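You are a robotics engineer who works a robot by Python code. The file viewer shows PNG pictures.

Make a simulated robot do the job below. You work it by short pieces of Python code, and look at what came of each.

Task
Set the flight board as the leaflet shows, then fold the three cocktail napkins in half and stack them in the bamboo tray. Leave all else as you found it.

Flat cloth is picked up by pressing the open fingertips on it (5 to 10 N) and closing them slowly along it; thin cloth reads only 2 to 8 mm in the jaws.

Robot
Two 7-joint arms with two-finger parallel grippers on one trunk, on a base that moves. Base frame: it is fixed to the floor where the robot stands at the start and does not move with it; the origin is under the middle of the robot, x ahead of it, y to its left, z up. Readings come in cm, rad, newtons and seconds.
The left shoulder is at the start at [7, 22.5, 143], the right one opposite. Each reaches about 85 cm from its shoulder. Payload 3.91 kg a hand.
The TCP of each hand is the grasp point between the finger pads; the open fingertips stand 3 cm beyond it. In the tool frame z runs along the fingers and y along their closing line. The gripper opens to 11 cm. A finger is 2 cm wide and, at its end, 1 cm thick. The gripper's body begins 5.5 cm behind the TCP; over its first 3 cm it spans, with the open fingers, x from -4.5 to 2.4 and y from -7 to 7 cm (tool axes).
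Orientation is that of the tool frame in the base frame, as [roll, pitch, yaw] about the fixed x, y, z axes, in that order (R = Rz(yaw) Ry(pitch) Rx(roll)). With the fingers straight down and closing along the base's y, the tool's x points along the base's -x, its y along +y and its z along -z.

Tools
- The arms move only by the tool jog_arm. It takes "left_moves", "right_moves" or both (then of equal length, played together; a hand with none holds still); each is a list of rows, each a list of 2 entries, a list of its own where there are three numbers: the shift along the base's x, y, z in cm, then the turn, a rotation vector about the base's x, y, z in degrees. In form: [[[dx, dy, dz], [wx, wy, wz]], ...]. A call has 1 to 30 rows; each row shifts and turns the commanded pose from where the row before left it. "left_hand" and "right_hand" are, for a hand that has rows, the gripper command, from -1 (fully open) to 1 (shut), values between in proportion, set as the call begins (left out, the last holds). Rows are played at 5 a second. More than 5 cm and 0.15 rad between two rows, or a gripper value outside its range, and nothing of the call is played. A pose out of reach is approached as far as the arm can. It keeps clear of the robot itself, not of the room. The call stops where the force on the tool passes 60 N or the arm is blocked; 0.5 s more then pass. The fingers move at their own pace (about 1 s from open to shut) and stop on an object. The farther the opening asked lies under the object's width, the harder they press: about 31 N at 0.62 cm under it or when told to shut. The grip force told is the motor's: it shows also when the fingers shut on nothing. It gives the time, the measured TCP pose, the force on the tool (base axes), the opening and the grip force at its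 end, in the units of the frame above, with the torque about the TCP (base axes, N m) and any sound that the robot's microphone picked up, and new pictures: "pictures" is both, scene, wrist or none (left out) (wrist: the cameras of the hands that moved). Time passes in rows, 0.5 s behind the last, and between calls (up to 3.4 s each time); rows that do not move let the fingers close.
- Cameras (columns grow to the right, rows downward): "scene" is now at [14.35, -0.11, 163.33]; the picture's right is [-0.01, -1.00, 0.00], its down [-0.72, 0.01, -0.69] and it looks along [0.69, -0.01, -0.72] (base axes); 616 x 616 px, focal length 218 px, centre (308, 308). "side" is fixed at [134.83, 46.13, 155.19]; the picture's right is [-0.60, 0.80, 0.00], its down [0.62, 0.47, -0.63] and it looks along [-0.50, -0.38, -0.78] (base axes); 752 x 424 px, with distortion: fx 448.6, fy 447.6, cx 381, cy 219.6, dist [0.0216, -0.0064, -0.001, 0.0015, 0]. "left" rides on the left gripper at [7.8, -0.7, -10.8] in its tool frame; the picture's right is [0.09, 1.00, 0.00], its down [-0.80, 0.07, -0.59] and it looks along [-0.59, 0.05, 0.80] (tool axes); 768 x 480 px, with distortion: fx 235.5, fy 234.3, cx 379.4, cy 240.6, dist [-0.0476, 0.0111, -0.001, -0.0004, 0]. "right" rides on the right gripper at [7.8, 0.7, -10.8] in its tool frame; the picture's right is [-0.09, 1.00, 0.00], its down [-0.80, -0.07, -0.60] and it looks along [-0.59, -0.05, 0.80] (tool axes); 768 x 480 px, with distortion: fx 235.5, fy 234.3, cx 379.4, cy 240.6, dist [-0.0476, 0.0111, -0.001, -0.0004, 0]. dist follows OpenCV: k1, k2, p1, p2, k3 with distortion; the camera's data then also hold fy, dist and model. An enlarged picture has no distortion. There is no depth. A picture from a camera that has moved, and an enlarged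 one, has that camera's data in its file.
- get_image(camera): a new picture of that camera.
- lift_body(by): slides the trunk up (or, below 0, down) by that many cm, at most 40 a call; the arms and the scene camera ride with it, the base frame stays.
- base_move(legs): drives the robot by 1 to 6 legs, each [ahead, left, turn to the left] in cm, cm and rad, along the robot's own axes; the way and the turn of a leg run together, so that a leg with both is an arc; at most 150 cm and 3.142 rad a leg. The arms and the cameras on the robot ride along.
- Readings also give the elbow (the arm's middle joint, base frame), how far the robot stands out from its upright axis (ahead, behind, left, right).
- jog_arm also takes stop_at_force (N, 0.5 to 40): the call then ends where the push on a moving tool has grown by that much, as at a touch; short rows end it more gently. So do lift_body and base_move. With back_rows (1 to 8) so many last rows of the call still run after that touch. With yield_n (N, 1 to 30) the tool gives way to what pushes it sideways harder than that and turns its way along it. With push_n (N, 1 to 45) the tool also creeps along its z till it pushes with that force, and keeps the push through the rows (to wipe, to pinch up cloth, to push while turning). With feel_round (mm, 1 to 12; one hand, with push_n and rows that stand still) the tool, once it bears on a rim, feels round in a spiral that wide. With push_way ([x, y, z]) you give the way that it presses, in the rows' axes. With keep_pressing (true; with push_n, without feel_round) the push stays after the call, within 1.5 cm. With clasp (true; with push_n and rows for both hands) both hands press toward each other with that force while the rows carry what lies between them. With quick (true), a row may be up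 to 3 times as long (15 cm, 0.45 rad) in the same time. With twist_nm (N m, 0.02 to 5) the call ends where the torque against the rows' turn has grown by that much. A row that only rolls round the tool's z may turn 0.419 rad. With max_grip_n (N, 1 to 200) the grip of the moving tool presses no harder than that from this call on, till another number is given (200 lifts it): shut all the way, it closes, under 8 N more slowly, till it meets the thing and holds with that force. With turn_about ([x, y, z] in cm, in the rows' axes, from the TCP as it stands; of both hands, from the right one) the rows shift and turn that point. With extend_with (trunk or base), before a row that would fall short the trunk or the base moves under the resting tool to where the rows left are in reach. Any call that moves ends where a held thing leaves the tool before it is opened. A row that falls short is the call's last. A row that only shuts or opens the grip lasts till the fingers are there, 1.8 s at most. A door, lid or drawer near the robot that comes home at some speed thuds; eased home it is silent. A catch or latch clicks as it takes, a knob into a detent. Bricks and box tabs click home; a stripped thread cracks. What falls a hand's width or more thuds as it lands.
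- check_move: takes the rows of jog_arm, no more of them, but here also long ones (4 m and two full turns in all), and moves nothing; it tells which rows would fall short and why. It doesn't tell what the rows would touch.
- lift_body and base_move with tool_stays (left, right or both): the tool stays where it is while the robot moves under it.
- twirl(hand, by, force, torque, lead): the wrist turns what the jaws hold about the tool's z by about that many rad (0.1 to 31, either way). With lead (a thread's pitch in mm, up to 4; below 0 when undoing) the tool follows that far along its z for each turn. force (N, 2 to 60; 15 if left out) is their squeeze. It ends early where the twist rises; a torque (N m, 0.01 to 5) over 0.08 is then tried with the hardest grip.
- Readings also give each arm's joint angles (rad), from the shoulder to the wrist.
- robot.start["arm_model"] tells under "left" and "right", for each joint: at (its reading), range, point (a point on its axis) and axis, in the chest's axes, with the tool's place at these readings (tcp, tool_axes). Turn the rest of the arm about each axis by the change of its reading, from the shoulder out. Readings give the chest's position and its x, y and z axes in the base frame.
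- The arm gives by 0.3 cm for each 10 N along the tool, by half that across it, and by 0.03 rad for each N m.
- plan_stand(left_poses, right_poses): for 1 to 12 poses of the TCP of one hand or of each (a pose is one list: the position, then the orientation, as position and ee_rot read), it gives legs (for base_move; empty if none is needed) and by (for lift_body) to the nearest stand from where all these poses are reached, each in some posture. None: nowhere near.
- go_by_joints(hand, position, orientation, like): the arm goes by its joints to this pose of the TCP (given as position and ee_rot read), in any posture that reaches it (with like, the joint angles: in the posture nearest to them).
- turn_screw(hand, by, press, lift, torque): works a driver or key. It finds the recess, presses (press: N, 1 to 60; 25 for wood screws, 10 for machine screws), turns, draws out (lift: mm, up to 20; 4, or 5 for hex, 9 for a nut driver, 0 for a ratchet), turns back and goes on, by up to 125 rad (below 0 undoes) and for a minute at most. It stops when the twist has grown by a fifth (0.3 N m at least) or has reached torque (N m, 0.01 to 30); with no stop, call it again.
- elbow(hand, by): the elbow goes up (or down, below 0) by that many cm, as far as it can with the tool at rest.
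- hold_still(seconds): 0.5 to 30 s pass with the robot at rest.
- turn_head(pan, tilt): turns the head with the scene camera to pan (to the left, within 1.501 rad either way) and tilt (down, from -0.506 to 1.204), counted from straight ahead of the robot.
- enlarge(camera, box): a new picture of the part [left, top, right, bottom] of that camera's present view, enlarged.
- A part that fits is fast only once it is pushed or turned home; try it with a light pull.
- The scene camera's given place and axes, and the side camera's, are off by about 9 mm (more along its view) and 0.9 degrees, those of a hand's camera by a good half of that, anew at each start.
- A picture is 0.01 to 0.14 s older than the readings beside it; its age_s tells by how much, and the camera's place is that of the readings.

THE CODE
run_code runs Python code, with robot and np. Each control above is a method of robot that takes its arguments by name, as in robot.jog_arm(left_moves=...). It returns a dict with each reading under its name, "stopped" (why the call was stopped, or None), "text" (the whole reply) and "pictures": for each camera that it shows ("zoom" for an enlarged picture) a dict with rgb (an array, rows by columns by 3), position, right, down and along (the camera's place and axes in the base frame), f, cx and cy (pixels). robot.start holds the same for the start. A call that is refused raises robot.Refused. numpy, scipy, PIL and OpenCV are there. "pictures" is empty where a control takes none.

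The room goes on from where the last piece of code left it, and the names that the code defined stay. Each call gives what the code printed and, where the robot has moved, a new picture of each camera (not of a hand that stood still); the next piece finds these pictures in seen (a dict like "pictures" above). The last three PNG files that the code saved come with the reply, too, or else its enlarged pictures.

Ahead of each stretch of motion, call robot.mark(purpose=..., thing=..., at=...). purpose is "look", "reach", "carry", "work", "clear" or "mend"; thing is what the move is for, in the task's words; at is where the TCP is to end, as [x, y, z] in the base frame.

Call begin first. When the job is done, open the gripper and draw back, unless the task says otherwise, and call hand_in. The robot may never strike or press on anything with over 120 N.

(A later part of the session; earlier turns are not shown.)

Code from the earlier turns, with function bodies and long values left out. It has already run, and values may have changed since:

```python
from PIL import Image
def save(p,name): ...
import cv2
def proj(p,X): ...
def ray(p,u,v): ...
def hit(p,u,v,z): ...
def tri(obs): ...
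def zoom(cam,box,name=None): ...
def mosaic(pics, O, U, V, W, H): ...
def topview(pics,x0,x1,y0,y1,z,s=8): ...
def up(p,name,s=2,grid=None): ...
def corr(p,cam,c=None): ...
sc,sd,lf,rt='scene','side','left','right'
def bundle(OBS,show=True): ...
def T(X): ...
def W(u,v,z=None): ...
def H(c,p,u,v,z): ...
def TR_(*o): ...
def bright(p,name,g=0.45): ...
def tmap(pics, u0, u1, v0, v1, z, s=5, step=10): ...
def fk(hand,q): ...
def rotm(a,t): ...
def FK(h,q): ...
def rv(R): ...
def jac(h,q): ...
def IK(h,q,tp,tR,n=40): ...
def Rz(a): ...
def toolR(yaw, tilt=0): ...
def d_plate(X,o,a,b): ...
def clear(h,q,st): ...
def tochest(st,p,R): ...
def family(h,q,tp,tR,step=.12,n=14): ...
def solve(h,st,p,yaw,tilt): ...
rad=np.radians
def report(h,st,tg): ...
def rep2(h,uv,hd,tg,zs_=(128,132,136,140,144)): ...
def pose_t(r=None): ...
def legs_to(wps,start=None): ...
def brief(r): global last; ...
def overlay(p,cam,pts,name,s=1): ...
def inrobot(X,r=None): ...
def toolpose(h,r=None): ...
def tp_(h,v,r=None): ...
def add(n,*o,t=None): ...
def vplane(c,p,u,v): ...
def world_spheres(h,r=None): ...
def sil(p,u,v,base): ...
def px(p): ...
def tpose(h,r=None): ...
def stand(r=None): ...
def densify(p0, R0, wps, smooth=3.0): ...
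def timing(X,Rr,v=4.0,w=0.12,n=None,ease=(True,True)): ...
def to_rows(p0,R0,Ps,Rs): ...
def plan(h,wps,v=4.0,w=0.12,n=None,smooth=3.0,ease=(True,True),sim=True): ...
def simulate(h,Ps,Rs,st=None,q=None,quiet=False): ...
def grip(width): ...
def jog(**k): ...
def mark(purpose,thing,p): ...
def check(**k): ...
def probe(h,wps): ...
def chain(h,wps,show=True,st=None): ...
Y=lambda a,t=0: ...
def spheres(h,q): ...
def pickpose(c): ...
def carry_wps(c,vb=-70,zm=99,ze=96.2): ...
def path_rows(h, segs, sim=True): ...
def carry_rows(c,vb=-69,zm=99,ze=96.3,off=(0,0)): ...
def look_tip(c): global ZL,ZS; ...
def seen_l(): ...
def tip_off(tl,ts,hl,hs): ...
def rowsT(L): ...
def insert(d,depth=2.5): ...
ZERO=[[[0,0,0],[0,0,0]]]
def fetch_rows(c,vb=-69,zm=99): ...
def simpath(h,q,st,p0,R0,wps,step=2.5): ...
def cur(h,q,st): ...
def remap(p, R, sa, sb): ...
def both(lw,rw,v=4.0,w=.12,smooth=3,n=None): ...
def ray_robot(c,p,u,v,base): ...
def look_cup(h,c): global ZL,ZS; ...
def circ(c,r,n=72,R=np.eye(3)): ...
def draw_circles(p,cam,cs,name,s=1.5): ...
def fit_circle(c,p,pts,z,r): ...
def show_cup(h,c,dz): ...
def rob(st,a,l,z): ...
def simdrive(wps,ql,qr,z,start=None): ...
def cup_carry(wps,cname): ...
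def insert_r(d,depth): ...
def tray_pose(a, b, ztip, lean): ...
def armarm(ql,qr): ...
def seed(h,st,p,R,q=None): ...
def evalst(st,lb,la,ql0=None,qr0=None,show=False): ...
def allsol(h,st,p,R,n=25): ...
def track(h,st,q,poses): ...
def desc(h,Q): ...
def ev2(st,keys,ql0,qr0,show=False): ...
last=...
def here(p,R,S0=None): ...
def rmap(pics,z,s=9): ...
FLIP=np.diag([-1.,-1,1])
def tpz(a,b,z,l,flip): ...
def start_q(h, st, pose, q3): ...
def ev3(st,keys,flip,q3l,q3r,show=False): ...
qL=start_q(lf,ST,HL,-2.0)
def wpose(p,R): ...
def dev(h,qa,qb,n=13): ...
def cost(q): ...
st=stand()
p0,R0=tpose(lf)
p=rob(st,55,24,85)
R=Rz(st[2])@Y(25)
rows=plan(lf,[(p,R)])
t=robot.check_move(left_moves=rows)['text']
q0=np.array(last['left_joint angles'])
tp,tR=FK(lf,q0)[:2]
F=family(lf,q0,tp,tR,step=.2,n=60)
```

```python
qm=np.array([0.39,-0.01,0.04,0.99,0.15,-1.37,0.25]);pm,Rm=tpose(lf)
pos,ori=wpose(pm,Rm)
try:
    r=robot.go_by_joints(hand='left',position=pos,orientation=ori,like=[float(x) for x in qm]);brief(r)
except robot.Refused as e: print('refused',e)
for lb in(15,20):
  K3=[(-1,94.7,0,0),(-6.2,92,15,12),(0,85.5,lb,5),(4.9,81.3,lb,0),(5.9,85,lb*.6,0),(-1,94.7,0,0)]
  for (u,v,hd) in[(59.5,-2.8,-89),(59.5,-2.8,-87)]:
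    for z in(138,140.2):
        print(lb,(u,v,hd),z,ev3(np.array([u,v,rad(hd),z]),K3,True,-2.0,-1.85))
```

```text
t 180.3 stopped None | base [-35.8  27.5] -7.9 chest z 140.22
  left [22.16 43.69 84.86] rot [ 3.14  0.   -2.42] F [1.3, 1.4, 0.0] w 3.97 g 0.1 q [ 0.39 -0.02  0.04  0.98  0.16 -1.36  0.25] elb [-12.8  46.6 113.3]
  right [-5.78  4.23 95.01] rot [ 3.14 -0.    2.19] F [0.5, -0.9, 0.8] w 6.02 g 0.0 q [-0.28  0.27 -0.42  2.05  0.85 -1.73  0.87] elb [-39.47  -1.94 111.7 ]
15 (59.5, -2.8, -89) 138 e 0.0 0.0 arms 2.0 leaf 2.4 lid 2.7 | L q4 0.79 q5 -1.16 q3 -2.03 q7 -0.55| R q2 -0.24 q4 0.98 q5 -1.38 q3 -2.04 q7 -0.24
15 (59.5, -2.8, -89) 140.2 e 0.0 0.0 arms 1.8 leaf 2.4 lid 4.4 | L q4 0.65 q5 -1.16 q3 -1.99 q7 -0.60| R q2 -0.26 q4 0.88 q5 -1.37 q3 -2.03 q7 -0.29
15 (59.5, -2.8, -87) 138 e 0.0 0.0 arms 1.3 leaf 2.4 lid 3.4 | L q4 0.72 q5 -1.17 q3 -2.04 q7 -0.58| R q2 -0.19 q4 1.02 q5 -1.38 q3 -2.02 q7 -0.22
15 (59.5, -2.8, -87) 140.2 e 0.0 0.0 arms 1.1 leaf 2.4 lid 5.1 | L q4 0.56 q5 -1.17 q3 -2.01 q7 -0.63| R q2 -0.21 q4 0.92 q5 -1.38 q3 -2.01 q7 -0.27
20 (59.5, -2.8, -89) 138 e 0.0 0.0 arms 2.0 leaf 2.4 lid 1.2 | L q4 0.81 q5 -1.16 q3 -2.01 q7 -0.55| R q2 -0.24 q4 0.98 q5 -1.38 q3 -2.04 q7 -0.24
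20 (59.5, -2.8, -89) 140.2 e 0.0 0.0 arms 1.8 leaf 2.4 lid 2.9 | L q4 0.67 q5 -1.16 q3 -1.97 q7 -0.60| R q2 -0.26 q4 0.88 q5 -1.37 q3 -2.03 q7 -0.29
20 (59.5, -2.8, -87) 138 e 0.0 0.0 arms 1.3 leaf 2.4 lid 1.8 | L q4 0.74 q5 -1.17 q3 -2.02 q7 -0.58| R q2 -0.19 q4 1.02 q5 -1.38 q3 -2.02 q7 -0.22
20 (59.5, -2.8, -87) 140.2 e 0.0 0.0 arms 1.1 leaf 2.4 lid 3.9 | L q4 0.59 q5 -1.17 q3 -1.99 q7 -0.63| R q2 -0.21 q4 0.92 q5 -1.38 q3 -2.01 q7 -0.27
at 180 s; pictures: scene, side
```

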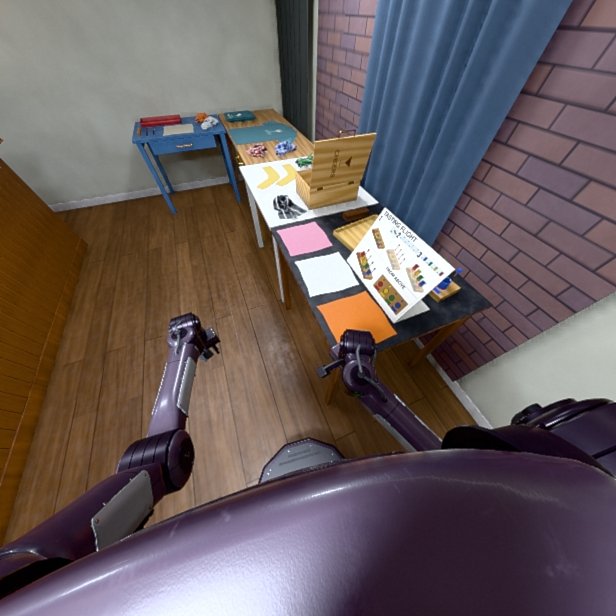

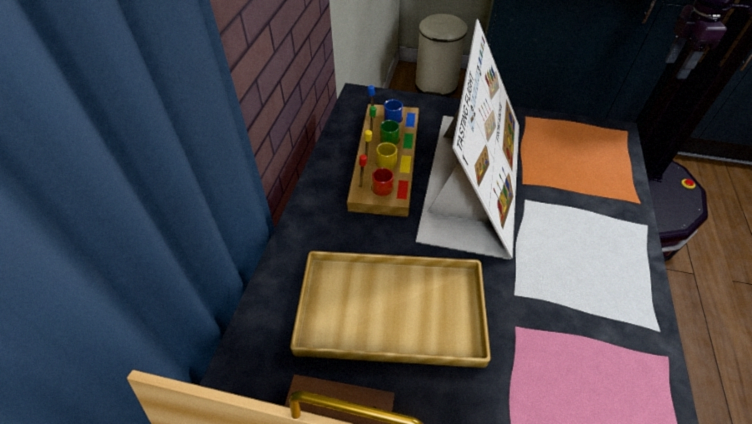

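```python
ST=np.array([59.3,-2.7,rad(-89.5),140.2])
def target(h,z,q3,b=-1):
    hi=tpz(9.5 if h==lf else -9.5,-1,94.7,0,True);q=start_q(h,ST,hi,q3);po=tpz(9.5 if h==lf else -9.5,b,z,0,True);q,e=seed(h,ST,*po,q);return q,po
for h,q3s in((lf,(-2.0,-1.6)),(rt,(-1.85,-1.65))):
    for q3 in q3s:
        for z in(94.7,89,85):
            q,po=target(h,z,q3);print(h,q3,z,q,np.round(dev(h,np.array(last[h+'_joint angles']),q),1))
```

```text
left -2.0 94.7 [ 1.42  0.1  -1.97  0.86 -1.16  0.15 -0.6 ] [21.   0.  70.9]
left -2.0 89 [ 1.3   0.   -2.04  0.64 -1.07  0.19 -0.66] [19.7  0.  65.4]
left -2.0 85 [ 1.18 -0.14 -2.15  0.35 -1.    0.31 -0.72] [18.5  0.  61.6]
left -1.6 94.7 [ 1.27  0.12 -1.58  0.76 -1.32 -0.17 -0.81] [14.6  0.  53.6]
left -1.6 89 [ 1.19  0.01 -1.64  0.53 -1.2  -0.12 -0.92] [13.4  0.  49. ]
left -1.6 85 [ 1.13 -0.21 -2.03  0.17 -1.07  0.26 -0.88] [16.6  1.5 56. ]
right -1.85 94.7 [ 1.33  0.05 -1.84  1.46 -1.27 -0.2  -0.31] [20.8  0.  78.9]
right -1.85 89 [ 1.24  0.01 -1.92  1.32 -1.16 -0.23 -0.4 ] [21.   0.  76.5]
right -1.85 85 [ 1.17 -0.03 -1.97  1.2  -1.07 -0.24 -0.47] [21.1  0.  75. ]
right -1.65 94.7 [ 1.2   0.07 -1.67  1.42 -1.39 -0.35 -0.39] [17.   0.  69.3]
right -1.65 89 [ 1.12  0.04 -1.74  1.29 -1.26 -0.38 -0.5 ] [16.9  0.  66.6]
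right -1.65 85 [ 1.06  0.01 -1.79  1.17 -1.16 -0.38 -0.58] [16.8  0.  65.2]
at 180 s; pictures: none, as the robot has not moved
```

```python
DA=-4.5
def target(h,z,q3,b=-1):
    a=9.5 if h==lf else -9.5;q=start_q(h,ST,tpz(a,-1,94.7,0,True),q3);po=tpz(a+DA,b,z,0,True);q,e=seed(h,ST,*po,q);return q,po
for h,q3s in((lf,(-2.0,-1.9,-1.8,-1.7)),(rt,(-1.85,-1.78,-1.7,-1.62))):
    for q3 in q3s:
        q,po=target(h,88,q3);ql,_=target(h,79.9,q3);qh,_=target(h,94.7,q3);print(h,q3,q,np.round(dev(h,np.array(last[h+'_joint angles']),q),1),'pinch',ql,'high',qh)
```

```text
left -2.0 [ 1.3   0.13 -1.99  0.95 -1.05  0.04 -0.54] [23.   0.  71.4] pinch [ 1.11 -0.06 -2.1   0.53 -0.92  0.15 -0.66] high [ 1.43  0.22 -1.93  1.14 -1.16  0.03 -0.46]
left -1.9 [ 1.28  0.14 -1.93  0.94 -1.08 -0.01 -0.57] [21.9  0.  68.3] pinch [ 1.09 -0.06 -2.03  0.51 -0.95  0.1  -0.71] high [ 1.4   0.23 -1.87  1.13 -1.2  -0.01 -0.5 ]
left -1.8 [ 1.22  0.16 -1.81  0.91 -1.14 -0.1  -0.65] [19.8  0.  62.5] pinch [ 1.06 -0.05 -1.91  0.47 -0.99  0.02 -0.81] high [ 1.33  0.24 -1.74  1.1  -1.26 -0.11 -0.56]
left -1.7 [ 1.19  0.16 -1.74  0.9  -1.16 -0.15 -0.68] [18.8  0.  59.6] pinch [ 1.04 -0.05 -1.84  0.45 -1.   -0.03 -0.86] high [ 1.3   0.25 -1.68  1.09 -1.3  -0.15 -0.58]
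right -1.85 [ 1.2   0.04 -1.94  1.46 -1.15 -0.32 -0.31] [22.9  0.  78.2] pinch [ 1.06 -0.04 -2.05  1.2  -0.97 -0.32 -0.46] high [ 1.31  0.08 -1.84  1.62 -1.29 -0.27 -0.19]
right -1.78 [ 1.16  0.06 -1.88  1.45 -1.18 -0.36 -0.34] [21.5  0.  74.7] pinch [ 1.03 -0.02 -1.99  1.19 -1.   -0.36 -0.51] high [ 1.26  0.09 -1.79  1.61 -1.33 -0.31 -0.21]
right -1.7 [ 1.12  0.07 -1.83  1.44 -1.22 -0.41 -0.37] [20.2  0.  71.4] pinch [ 0.99  0.   -1.93  1.18 -1.02 -0.4  -0.55] high [ 1.22  0.1  -1.73  1.6  -1.38 -0.36 -0.24]
right -1.62 [ 1.03  0.1  -1.71  1.42 -1.29 -0.5  -0.43] [17.6  0.  65. ] pinch [ 0.92  0.03 -1.82  1.17 -1.06 -0.49 -0.63] high [ 1.12  0.12 -1.62  1.58 -1.46 -0.45 -0.28]
at 180 s; pictures: none, as the robot has not moved
```

```python
st=stand()
qr_t,poR=target(rt,88,-1.62);ql_t,poL=target(lf,88,-1.72)
pR,RR_=here(*poR);pR2=rob(st,38,-14,91);qr2,e=seed(rt,st,pR2,RR_,qr_t)
F=family(rt,qr2,*tochest(st,pR2,RR_),step=.08,n=20);q0r=np.array(last['right_joint angles'])
c=[f for f in F if dev(rt,q0r,f)[0]<18.8 and abs(f[4])<1.36];qr2=min(c,key=lambda f:f[2]);print(qr2,dev(rt,q0r,qr2))
q0l=np.array(last['left_joint angles'])
print('arms',min(armarm(q0l,q0r+(qr2-q0r)*s) for s in np.linspace(0,1,15)),min(armarm(q0l+(ql_t-q0l)*s,qr2) for s in np.linspace(0,1,15)))
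try:
    pos,ori=wpose(pR2,RR_);r=robot.go_by_joints(hand='right',position=pos,orientation=ori,like=[float(x) for x in qr2]);brief(r)
    pos,ori=wpose(*here(*poL));r=robot.go_by_joints(hand='left',position=pos,orientation=ori,like=[float(x) for x in ql_t]);brief(r)
except robot.Refused as e: print('refused',e)
```

```text
[ 0.92  0.66 -1.51  1.67 -1.25 -0.53 -0.82] (np.float64(18.621247386050435), np.float64(0.0), np.float64(48.57574916159726))
arms 12.84766036354008 7.070159957985582
t 184.3 stopped None | base [-35.8  27.5] -7.9 chest z 140.14
  left [22.19 43.7  84.88] rot [ 3.14 -0.   -2.42] F [1.2, 1.1, -0.3] w 3.97 g 0.1 q [ 0.39 -0.02  0.04  0.99  0.16 -1.37  0.25] elb [-12.94  46.55 113.2 ]
  right [ 0.12  8.41 91.03] rot [-3.14  0.    0.44] F [0.7, -0.5, 0.7] w 6.02 g 0.0 q [ 0.91  0.67 -1.5   1.69 -1.25 -0.54 -0.81] elb [-15.13 -15.36 125.1 ]
t 188.3 stopped None | base [-35.8  27.5] -7.9 chest z 140.22
  left [18.25 27.38 90.89] rot [-3.14  0.    0.43] F [0.3, -0.5, 0.5] w 3.97 g 0.1 q [ 1.19  0.18 -1.72  0.92 -1.17 -0.17 -0.68] elb [  1.93  48.44 128.9 ]
  right [ 0.14  8.37 90.97] rot [-3.13  0.    0.44] F [-0.4, -0.7, 0.4] w 6.02 g 0.1 q [ 0.91  0.67 -1.5   1.69 -1.25 -0.54 -0.82] elb [-15.13 -15.36 125.2 ]
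at 188 s; pictures: scene, right, left, side
```

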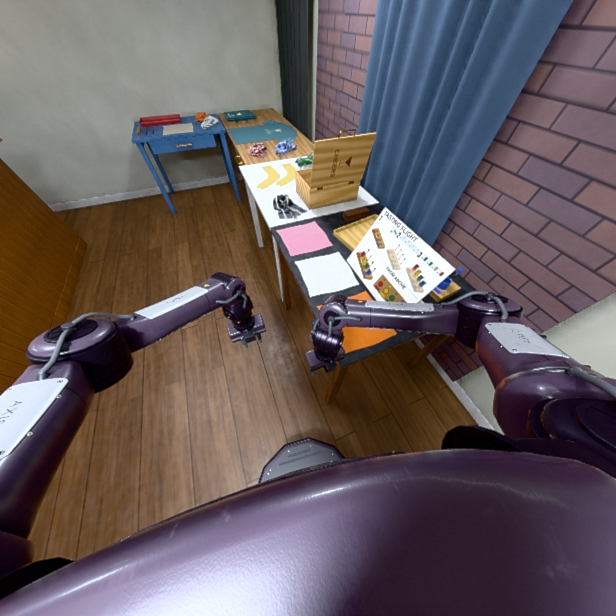

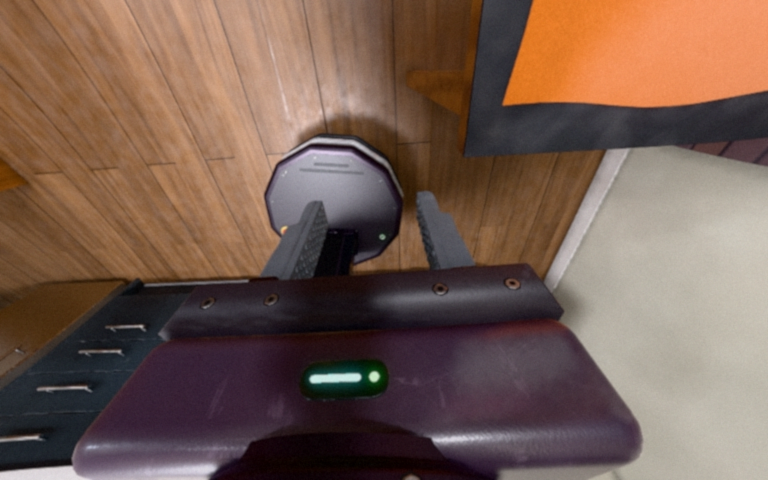

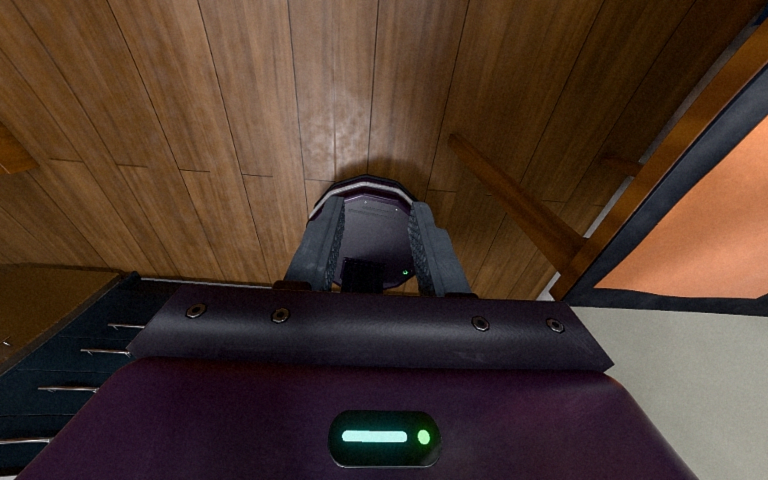

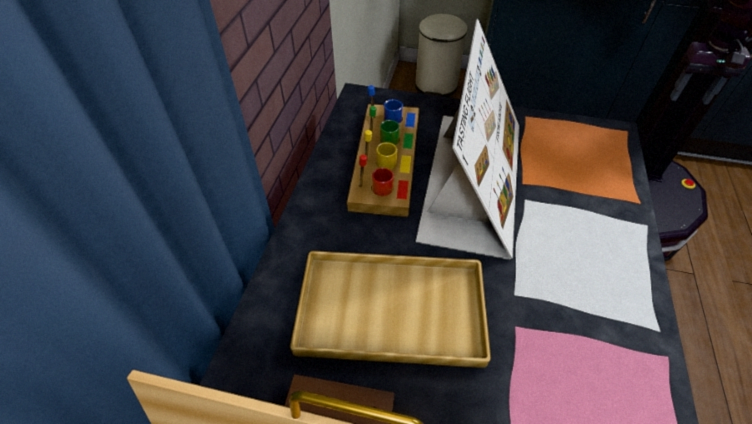

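```python
CY=[(DA,-1,88,0,0),(DA,-1,79.9,0,0),(DA,-1,94.7,0,0),(0,-4,94.7,10,8),(0,-6,92,15,12),(0,0,85.5,15,5),(0,5,81.3,15,0),(0,6,85,9,0),(DA,-1,90,0,0)]
def cyc(S0,CY,real=True):
    PL=[tpz(9.5+a,b,z,ll,True) for a,b,z,ll,lr in CY];PR=[tpz(-9.5+a,b,z,lr,True) for a,b,z,ll,lr in CY]
    QL,e1=track(lf,S0,np.array(last['left_joint angles']),PL);QR,e2=track(rt,S0,np.array(last['right_joint angles']),PR)
    for a,b in zip(QL,QR): print(a,b,'arms %.1f leaf %.1f lid %.1f'%(armarm(a,b),min(clear(lf,a,S0)[0],clear(rt,b,S0)[0]),clear(lf,a,S0)[1]))
    print('ik',e1,e2)
    R_={}
    for h,PP in((lf,PL),(rt,PR)):
        p0,R0=tpose(h);Z=[here(*x,S0) for x in PP];R_[h+'_moves']=to_rows(p0,R0,[z[0] for z in Z],[z[1] for z in Z])
    print(robot.check_move(**R_)['text'])
cyc(ST,CY)
```

```text
[ 1.19  0.16 -1.73  0.89 -1.17 -0.16 -0.69] [ 0.9   0.11 -1.54  1.39 -1.37 -0.64 -0.52] arms 3.2 leaf 4.8 lid 7.4
[ 1.04 -0.05 -1.82  0.45 -1.   -0.04 -0.87] [ 0.82  0.06 -1.65  1.15 -1.1  -0.62 -0.75] arms 3.2 leaf 4.0 lid 12.4
[ 1.28  0.25 -1.65  1.08 -1.31 -0.17 -0.59] [ 1.12  0.12 -1.62  1.57 -1.47 -0.45 -0.28] arms 3.2 leaf 6.3 lid 7.0
[ 1.28  0.19 -1.62  0.86 -1.18 -0.03 -0.77] [ 1.26  0.02 -1.75  1.39 -1.47 -0.32 -0.32] arms 2.6 leaf 4.0 lid 8.1
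[ 1.21  0.17 -1.62  0.79 -1.07  0.02 -0.83] [ 1.23  0.   -1.81  1.32 -1.45 -0.35 -0.35] arms 2.3 leaf 2.6 lid 7.8
[ 1.12  0.23 -1.67  0.7  -0.95  0.08 -0.96] [ 1.1  -0.12 -1.87  1.08 -1.22 -0.34 -0.5 ] arms 3.6 leaf 7.4 lid 5.0
[ 1.05  0.24 -1.71  0.58 -0.88  0.17 -1.06] [ 1.   -0.26 -1.91  0.82 -1.07 -0.29 -0.62] arms 4.0 leaf 9.6 lid 4.1
[ 1.13  0.31 -1.7   0.77 -1.    0.03 -0.96] [ 1.06 -0.24 -1.85  0.93 -1.15 -0.31 -0.54] arms 3.5 leaf 11.5 lid 3.0
[ 1.21  0.2  -1.68  0.96 -1.22 -0.18 -0.67] [ 1.14  0.09 -1.79  1.49 -1.27 -0.4  -0.33] arms 3.2 leaf 5.1 lid 6.9
ik 0.002626661386331719 0.0015383382636855458
every row is in reach
at 188 s; pictures: scene, side
```

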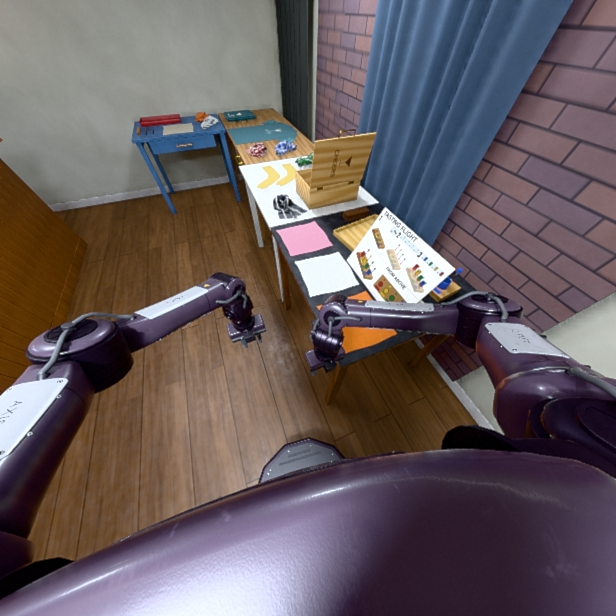

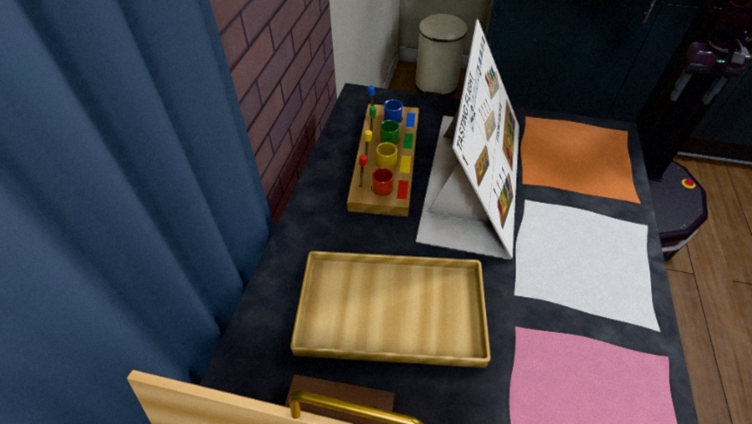

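```python
NAP={'orange':(np.array([16.95,-25.5]),np.array([17.33,-6.5])),'white':(np.array([46.85,-25.7]),np.array([48.3,-6.75])),'pink':(np.array([78.05,-25.9]),np.array([78.1,-6.9]))}
def pick_stand(n):
    B,A=NAP[n];ang=np.arctan2(*(B-A)[::-1]);hd=ang-(rad(-90+9.2)-ST[2])
    pb=tochest(ST,*tpz(9.5+DA,-1,88,0,True))[0];xy=B-Rz(hd)[:2,:2]@pb[:2];return np.array([xy[0],xy[1],hd,140.2]),ang
for n in NAP: print(n,pick_stand(n)[0][:2],np.degrees(pick_stand(n)[0][2]))
r=robot.elbow(hand='right',by=6);brief(r)
s_,ang=pick_stand('orange')
WP=[(-13,36,-58),(s_[0],s_[1],np.degrees(s_[2]))]
L=simdrive(WP,np.array(last['left_joint angles']),np.array(last['right_joint angles']),140.2)
r=robot.base_move(legs=L);brief(r)
r=robot.turn_head(pan=0.1,tilt=0.95);last=r
```

```text
orange [18.85 28.18] -99.8457628381751
white [51.77 27.79] -103.07558357275065
pink [79.02 27.8 ] -98.85077801908398
t 189.5 stopped None | base [-35.8  27.5] -7.9 chest z 140.1
  left [18.26 27.38 90.87] rot [3.14 0.   0.43] F [0.2, -0.4, 0.1] w 3.97 g 0.1 q [ 1.19  0.18 -1.72  0.93 -1.17 -0.17 -0.68] elb [  1.93  48.44 128.8 ]
  right [ 0.17  8.39 90.96] rot [-3.14  0.    0.44] F [-0.2, -0.8, 0.7] w 6.02 g 0.1 q [ 1.24  0.62 -1.93  1.73 -1.05 -0.35 -0.66] elb [-10.81 -14.77 131.1 ]
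{'leaf': 4.9, 'lid': 56.0, 'wall': 52.0, 'leg': 3.6, 'col': 32.1, 'cupboard': 26.0}
t 194.7 stopped None | base [18.8 28.2] -100.6 chest z 140.1
  left [ 16.13 -26.11  90.91] rot [-3.14  0.   -1.18] F [0.2, -1.5, 0.1] w 3.97 g 0.1 q [ 1.19  0.18 -1.72  0.93 -1.17 -0.17 -0.68] elb [ 37.9  -10.72 128.8 ]
  right [-1.94 -7.11 90.99] rot [-3.14  0.   -1.18] F [0.3, -0.9, 0.0] w 6.02 g 0.1 q [ 1.24  0.62 -1.93  1.73 -1.06 -0.35 -0.66] elb [-24.63   4.78 131.1 ]
at 196 s; pictures: scene, right, left, side
```

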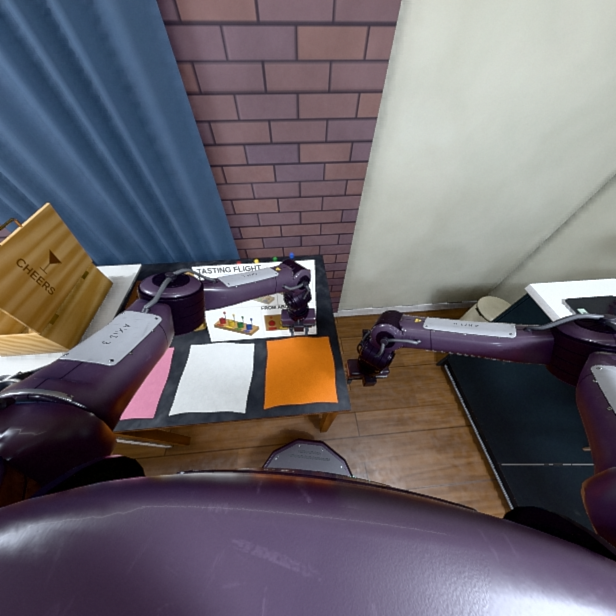

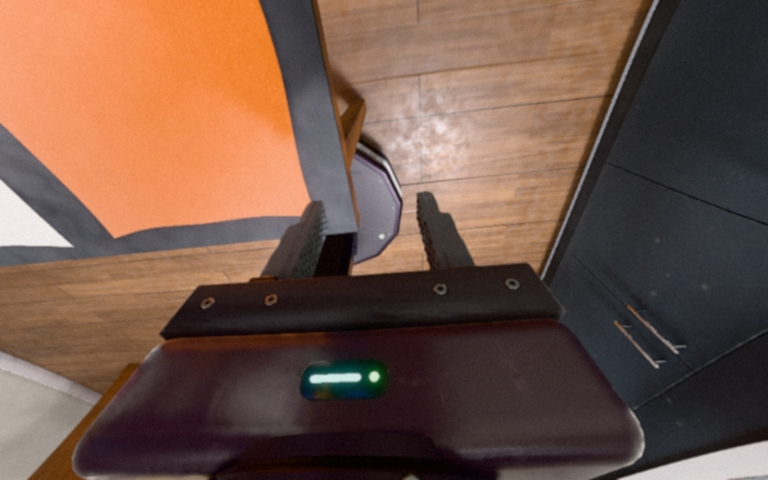

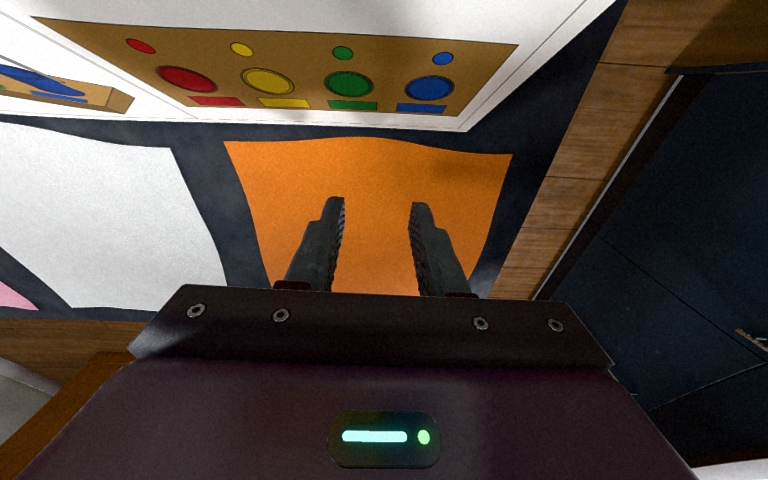

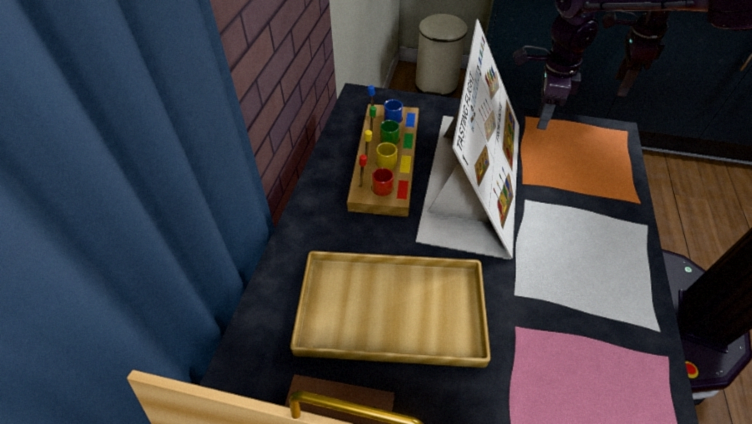

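```python
B15=zoom('side',[480,30,605,135]);t,R=toolpose(lf);im=(255*(B15['rgb']/255.)**.6).astype(np.uint8);im=cv2.resize(im,None,fx=2,fy=2,interpolation=cv2.INTER_CUBIC);q=corr(B15,sd)
for x in range(7,13):
    for z in(-9,-10,-11,-12,-13,-14):
        u,v=proj(q,t+R@[x,-.7,z])[0]*2;cv2.circle(im,(int(u),int(v)),2,(0,255,0) if (x,z)!=(10,-12) else (255,0,0),-1)
Image.fromarray(im).save('z1.png')
Image.fromarray(tmap([corr(robot.get_image(camera='left')['pictures']['left'],lf)],0,34,-32,0,79.9,20,2)).save('z2.png')
```

```text
at 196 s; pictures: z1.png, z2.png
```

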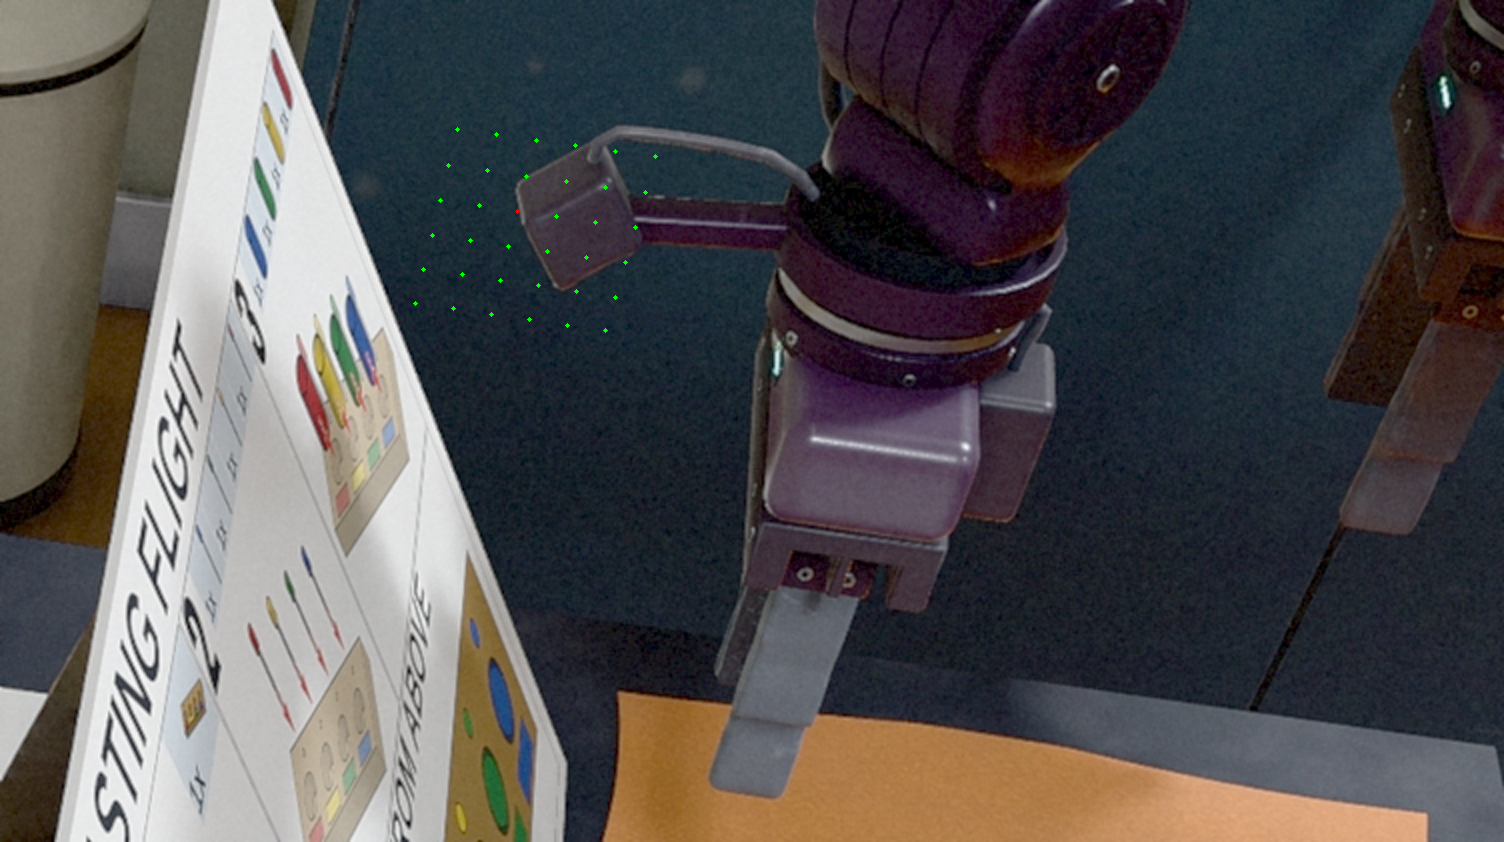

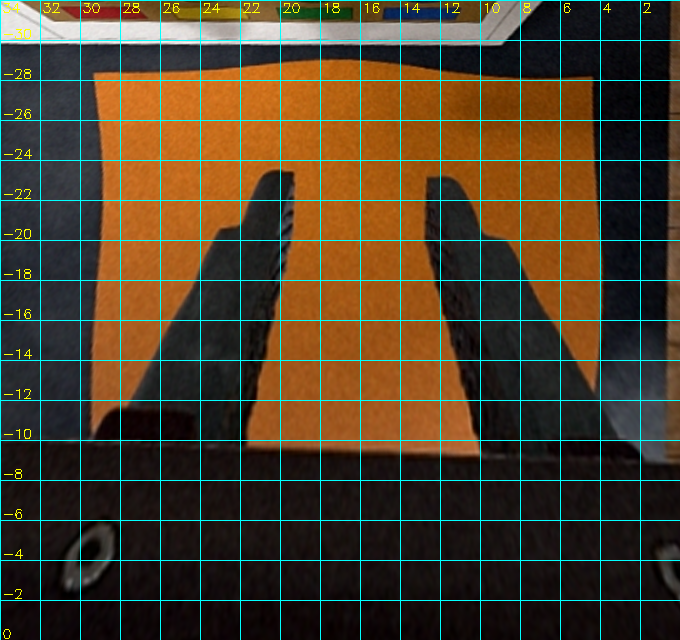

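```python
NAP['orange']=(np.array([16.8,-25.5]),np.array([17.3,-6.5]))
def napR(n):
    B,A=NAP[n];return toolR(np.arctan2(*(B-A)[::-1]))@FLIP
def down_rows(n,z=83.25):
    B,A=NAP[n];R=napR(n);pl0,pr0=tpose(lf)[0],tpose(rt)[0]
    lw=[(np.r_[B,z+2.5],R),(np.r_[B,z],R)];rw=[(np.r_[A,z+2.5],R),(np.r_[A,z],R)]
    if np.linalg.norm(pr0[:2]-A)>6: rw=[(np.r_[A+(pr0[:2]-A)*.15,z+5],R)]+rw
    return both(lw,rw,v=3,smooth=2)
a,b=down_rows('orange');t=robot.check_move(left_moves=a,right_moves=b)['text'];print(t)
if t.startswith('every'):
    r=jog(left_moves=a,right_moves=b,left_hand=grip(4.0),right_hand=grip(4.0))
    mark('work','orange napkin',np.r_[NAP['orange'][0],82.9])
    r=jog(left_moves=ZERO*5,right_moves=ZERO*5,push_n=7);print(r['text'][-500:])
```

```text
left 11 rows; ik err 0.00 clear leaflet/lid/wall [ 0.77 56.85 51.2 ] end [ 0.77 60.51 51.81] q end [ 1.05  0.04 -1.8   0.61 -1.01 -0.1  -0.81]
right 11 rows; ik err 0.00 clear leaflet/lid/wall [17.29 78.62 70.2 ] end [17.29 78.87 70.8 ] q end [ 1.01 -0.01 -1.95  1.21 -1.03 -0.4  -0.51]
every row is in reach
t 199.3 stopped None | base [18.8 28.2] -100.7 chest z 140.1
  left [ 16.91 -25.56  83.22] rot [-3.14  0.   -1.18] F [1.3, -0.6, 0.9] w 3.97 g 0.0 q [ 1.06  0.06 -1.79  0.64 -1.01 -0.12 -0.81] elb [ 34.62  -8.49 125.  ]
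  right [17.35 -6.56 83.26] rot [-3.14 -0.   -1.18] F [-0.9, -0.3, 1.0] w 4.03 g 0.0 q [ 1.   -0.   -1.93  1.22 -1.03 -0.42 -0.52] elb [ -7.35   0.55 123.3 ]
  + left joints allow a turn about the tool's z of [2.793, -5.76]
  + right joints allow a turn about the tool's z of [5.934, -2.967]
t 200.5 stopped None | base [18.8 28.2] -100.6 chest z 140.11
  left [ 16.88 -25.54  83.15] rot [-3.14 -0.   -1.18] F [3.3, 0.3, 6.2] w 3.97 g 0.0 q [ 1.06  0.05 -1.79  0.62 -1.01 -0.11 -0.81] elb [ 34.35  -8.37 125.  ]
  right [17.37 -6.58 83.12] rot [-3.14 -0.   -1.18] F [-0.4, -0.3, 8.5] w 4.03 g 0.0 q [ 1.   -0.01 -1.93  1.21 -1.03 -0.42 -0.53] elb [ -7.21   0.6  123.3 ]
  + left_mean force [2.84, 0.36, 5.92]
  + right_mean force [-0.46, -0.65, 5.78]
  + left joints allow a turn about the tool's z of [2.793, -5.76]
  + right joints allow a turn about the tool's z of [5.934, -2.967]
[0.997, -0.005, -1.934, 1.208, -1.03, -0.419, -0.525]
right_elbow: [12.4, 40.7, 123.3]
left joints allow a turn about the tool's z of: [2.793, -5.76]
right joints allow a turn about the tool's z of: [5.934, -2.967]
trunk travel left (down, up): [-89.6, 4.4]
robot x, y, heading: [24.85, 76.54, -1.334]
stands out: [63.0, 26.0, 30.0, 29.0]
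chest position: [25.08, 76.02, 140.11]
chest axes: [[0.2326, -0.9726, -0.0029], [0.9726, 0.2326, -0.0004], [0.0011, -0.0028, 1.0]]
head pan, tilt: [0.098, 0.949]
at 201 s; pictures: scene, right, left, side
```

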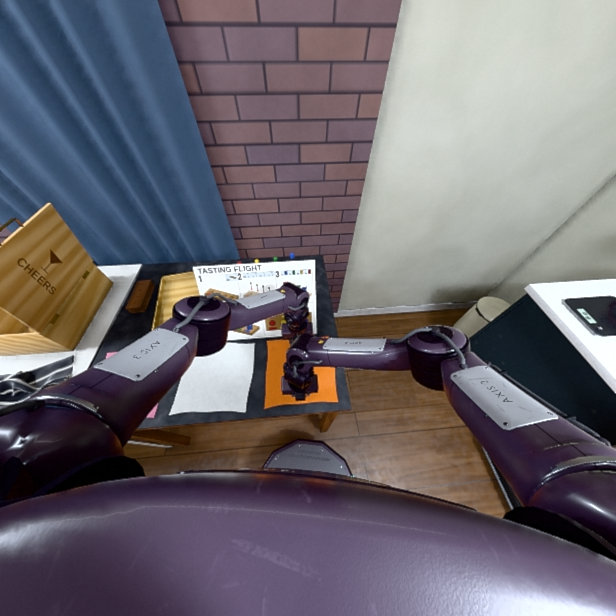

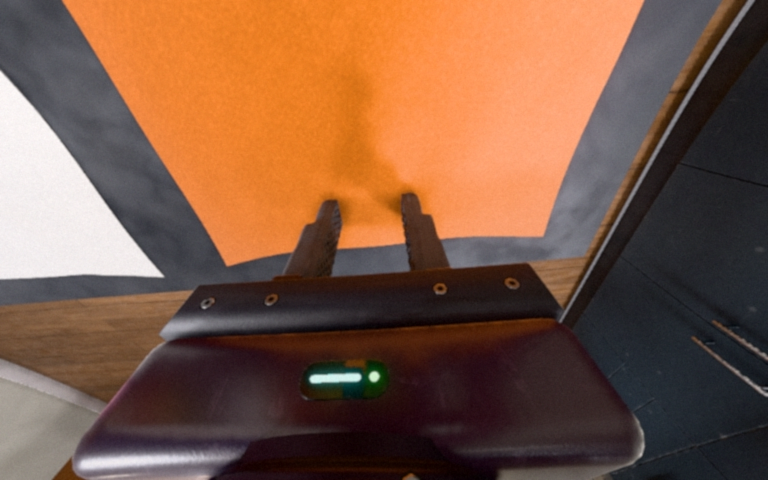

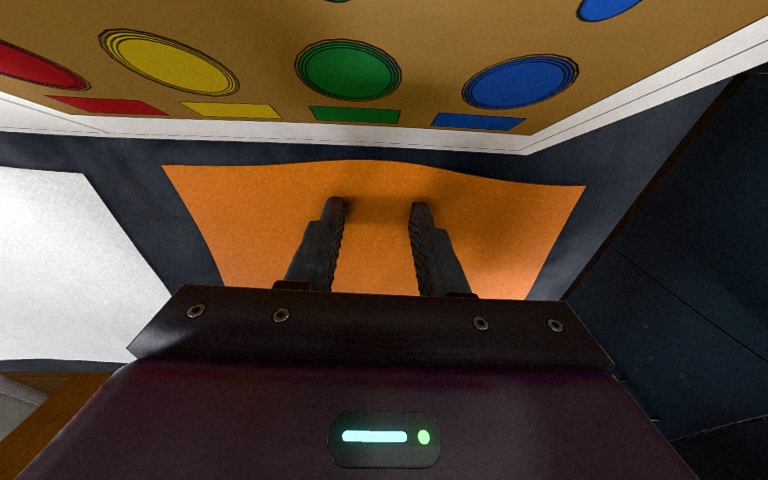

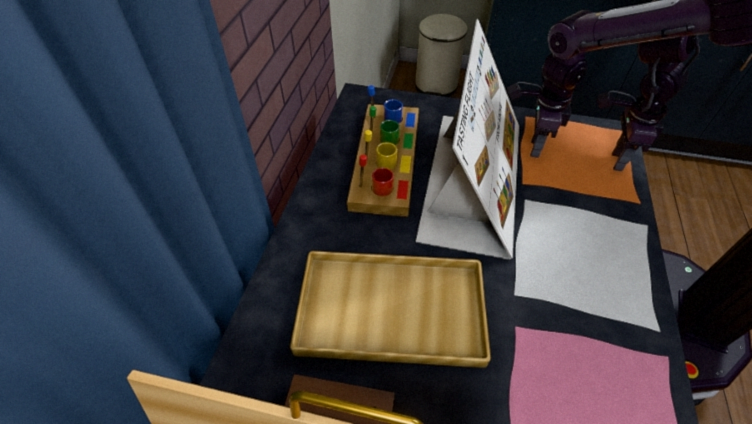

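```python
r=jog(left_moves=ZERO*8,right_moves=ZERO*8,push_n=7,left_hand=1,right_hand=1,max_grip_n=7.5)
zoom('left',[250,130,510,292],'z1.png');zoom('right',[240,110,500,272],'z2.png');zoom('side',[505,95,655,210],'z3.png')
```

```text
t 205.6 stopped None | base [18.8 28.2] -100.7 chest z 140.11
  left [ 16.82 -25.55  83.15] rot [ 3.14 -0.01 -1.18] F [1.8, -0.9, 6.5] w 0.0 g 13.8 q [ 1.06  0.06 -1.79  0.63 -1.   -0.12 -0.81] elb [ 34.53  -8.45 125.  ]
  right [17.36 -6.61 83.12] rot [ 3.14  0.   -1.18] F [-2.7, 0.1, 9.1] w 0.22 g 6.7 q [ 1.   -0.01 -1.93  1.2  -1.03 -0.41 -0.53] elb [ -7.08   0.65 123.3 ]
  + left_mean force [2.22, -0.68, 7.12]
  + right_mean force [-1.66, -0.53, 7.06]
  + left joints allow a turn about the tool's z of [2.793, -5.76]
  + right joints allow a turn about the tool's z of [5.934, -2.967]
at 206 s; pictures: scene, right, left, side, z1.png, z2.png, z3.png
```

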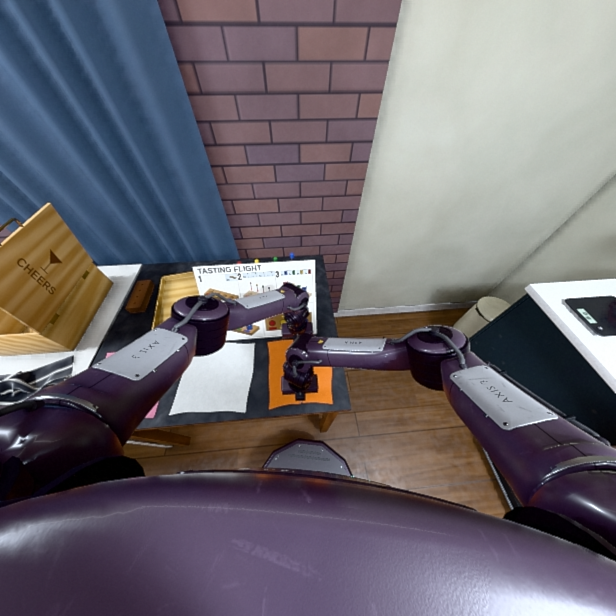

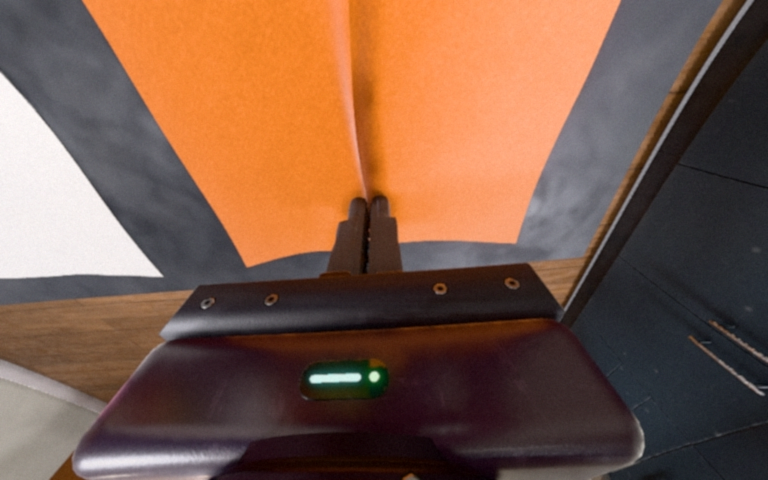

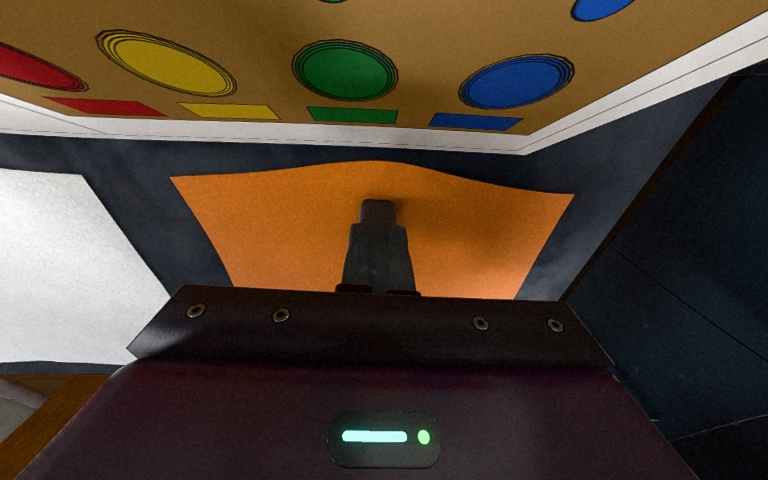

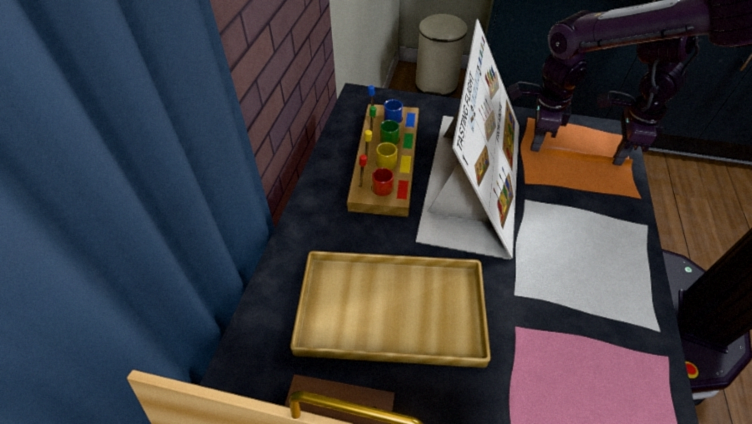

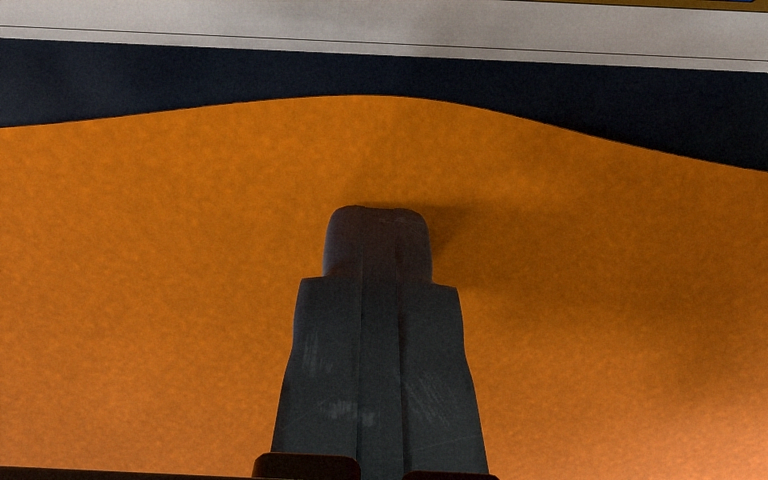

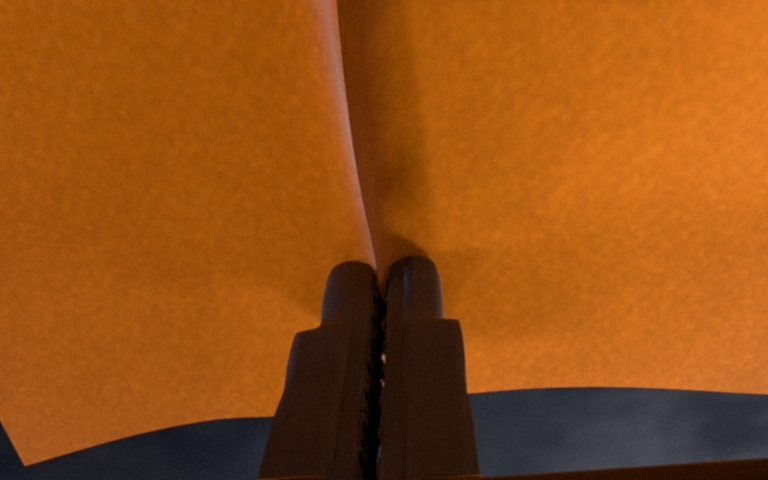

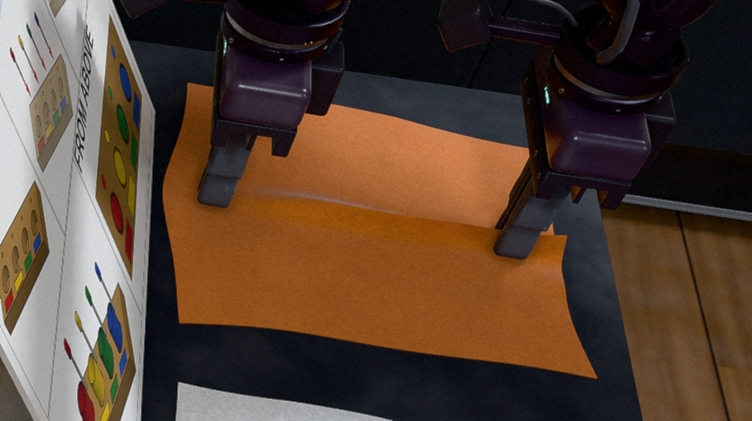

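```python
mark('mend','orange napkin',np.r_[NAP['orange'][0],83.1])
r=jog(left_moves=rowsT([(0,0,.8),(0,0,.6),(0,0,0)]),left_hand=1)
r=jog(left_moves=ZERO,left_hand=grip(4.6))
zoom('left',[150,110,610,300],'z1.png');zoom('side',[505,95,655,210],'z2.png')
```

```text
t 206.9 stopped stopped in row 3 (left hand): the held thing left the tool; the commanded pose is now the measured one | base [18.8 28.2] -100.6 chest z 140.09
  left [ 16.92 -25.48  84.29] rot [ 3.14 -0.   -1.18] F [0.2, -1.3, -1.3] w 0.0 g 13.8 q [ 1.08  0.1  -1.78  0.72 -1.03 -0.14 -0.78] elb [ 35.72  -8.98 125.6 ]
  right [17.41 -6.65 83.16] rot [ 3.14  0.   -1.18] F [-0.3, 0.0, 0.1] w 0.22 g 6.8 q [ 1.   -0.01 -1.93  1.21 -1.04 -0.42 -0.53] elb [ -7.12   0.56 123.3 ]
  + left joints allow a turn about the tool's z of [2.793, -5.76]
  + stopped in row 3 (left hand) the held thing left the tool; the commanded pose is now the measured one
t 207.8 stopped None | base [18.8 28.2] -100.7 chest z 140.1
  left [ 16.91 -25.51  84.29] rot [ 3.14  0.   -1.18] F [0.6, -0.9, -1.3] w 4.61 g 0.0 q [ 1.08  0.09 -1.78  0.71 -1.03 -0.14 -0.79] elb [ 35.63  -8.94 125.6 ]
  right [17.4  -6.63 83.16] rot [ 3.14  0.   -1.18] F [-0.1, -0.1, 0.1] w 0.22 g 6.9 q [ 1.   -0.01 -1.93  1.21 -1.04 -0.42 -0.53] elb [ -7.12   0.56 123.3 ]
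  + left_mean force [0.61, -0.92, -1.18]
  + right_mean force [-0.18, -0.04, 0.13]
  + left joints allow a turn about the tool's z of [2.793, -5.76]
at 208 s; pictures: scene, left, side, z1.png, z2.png
```

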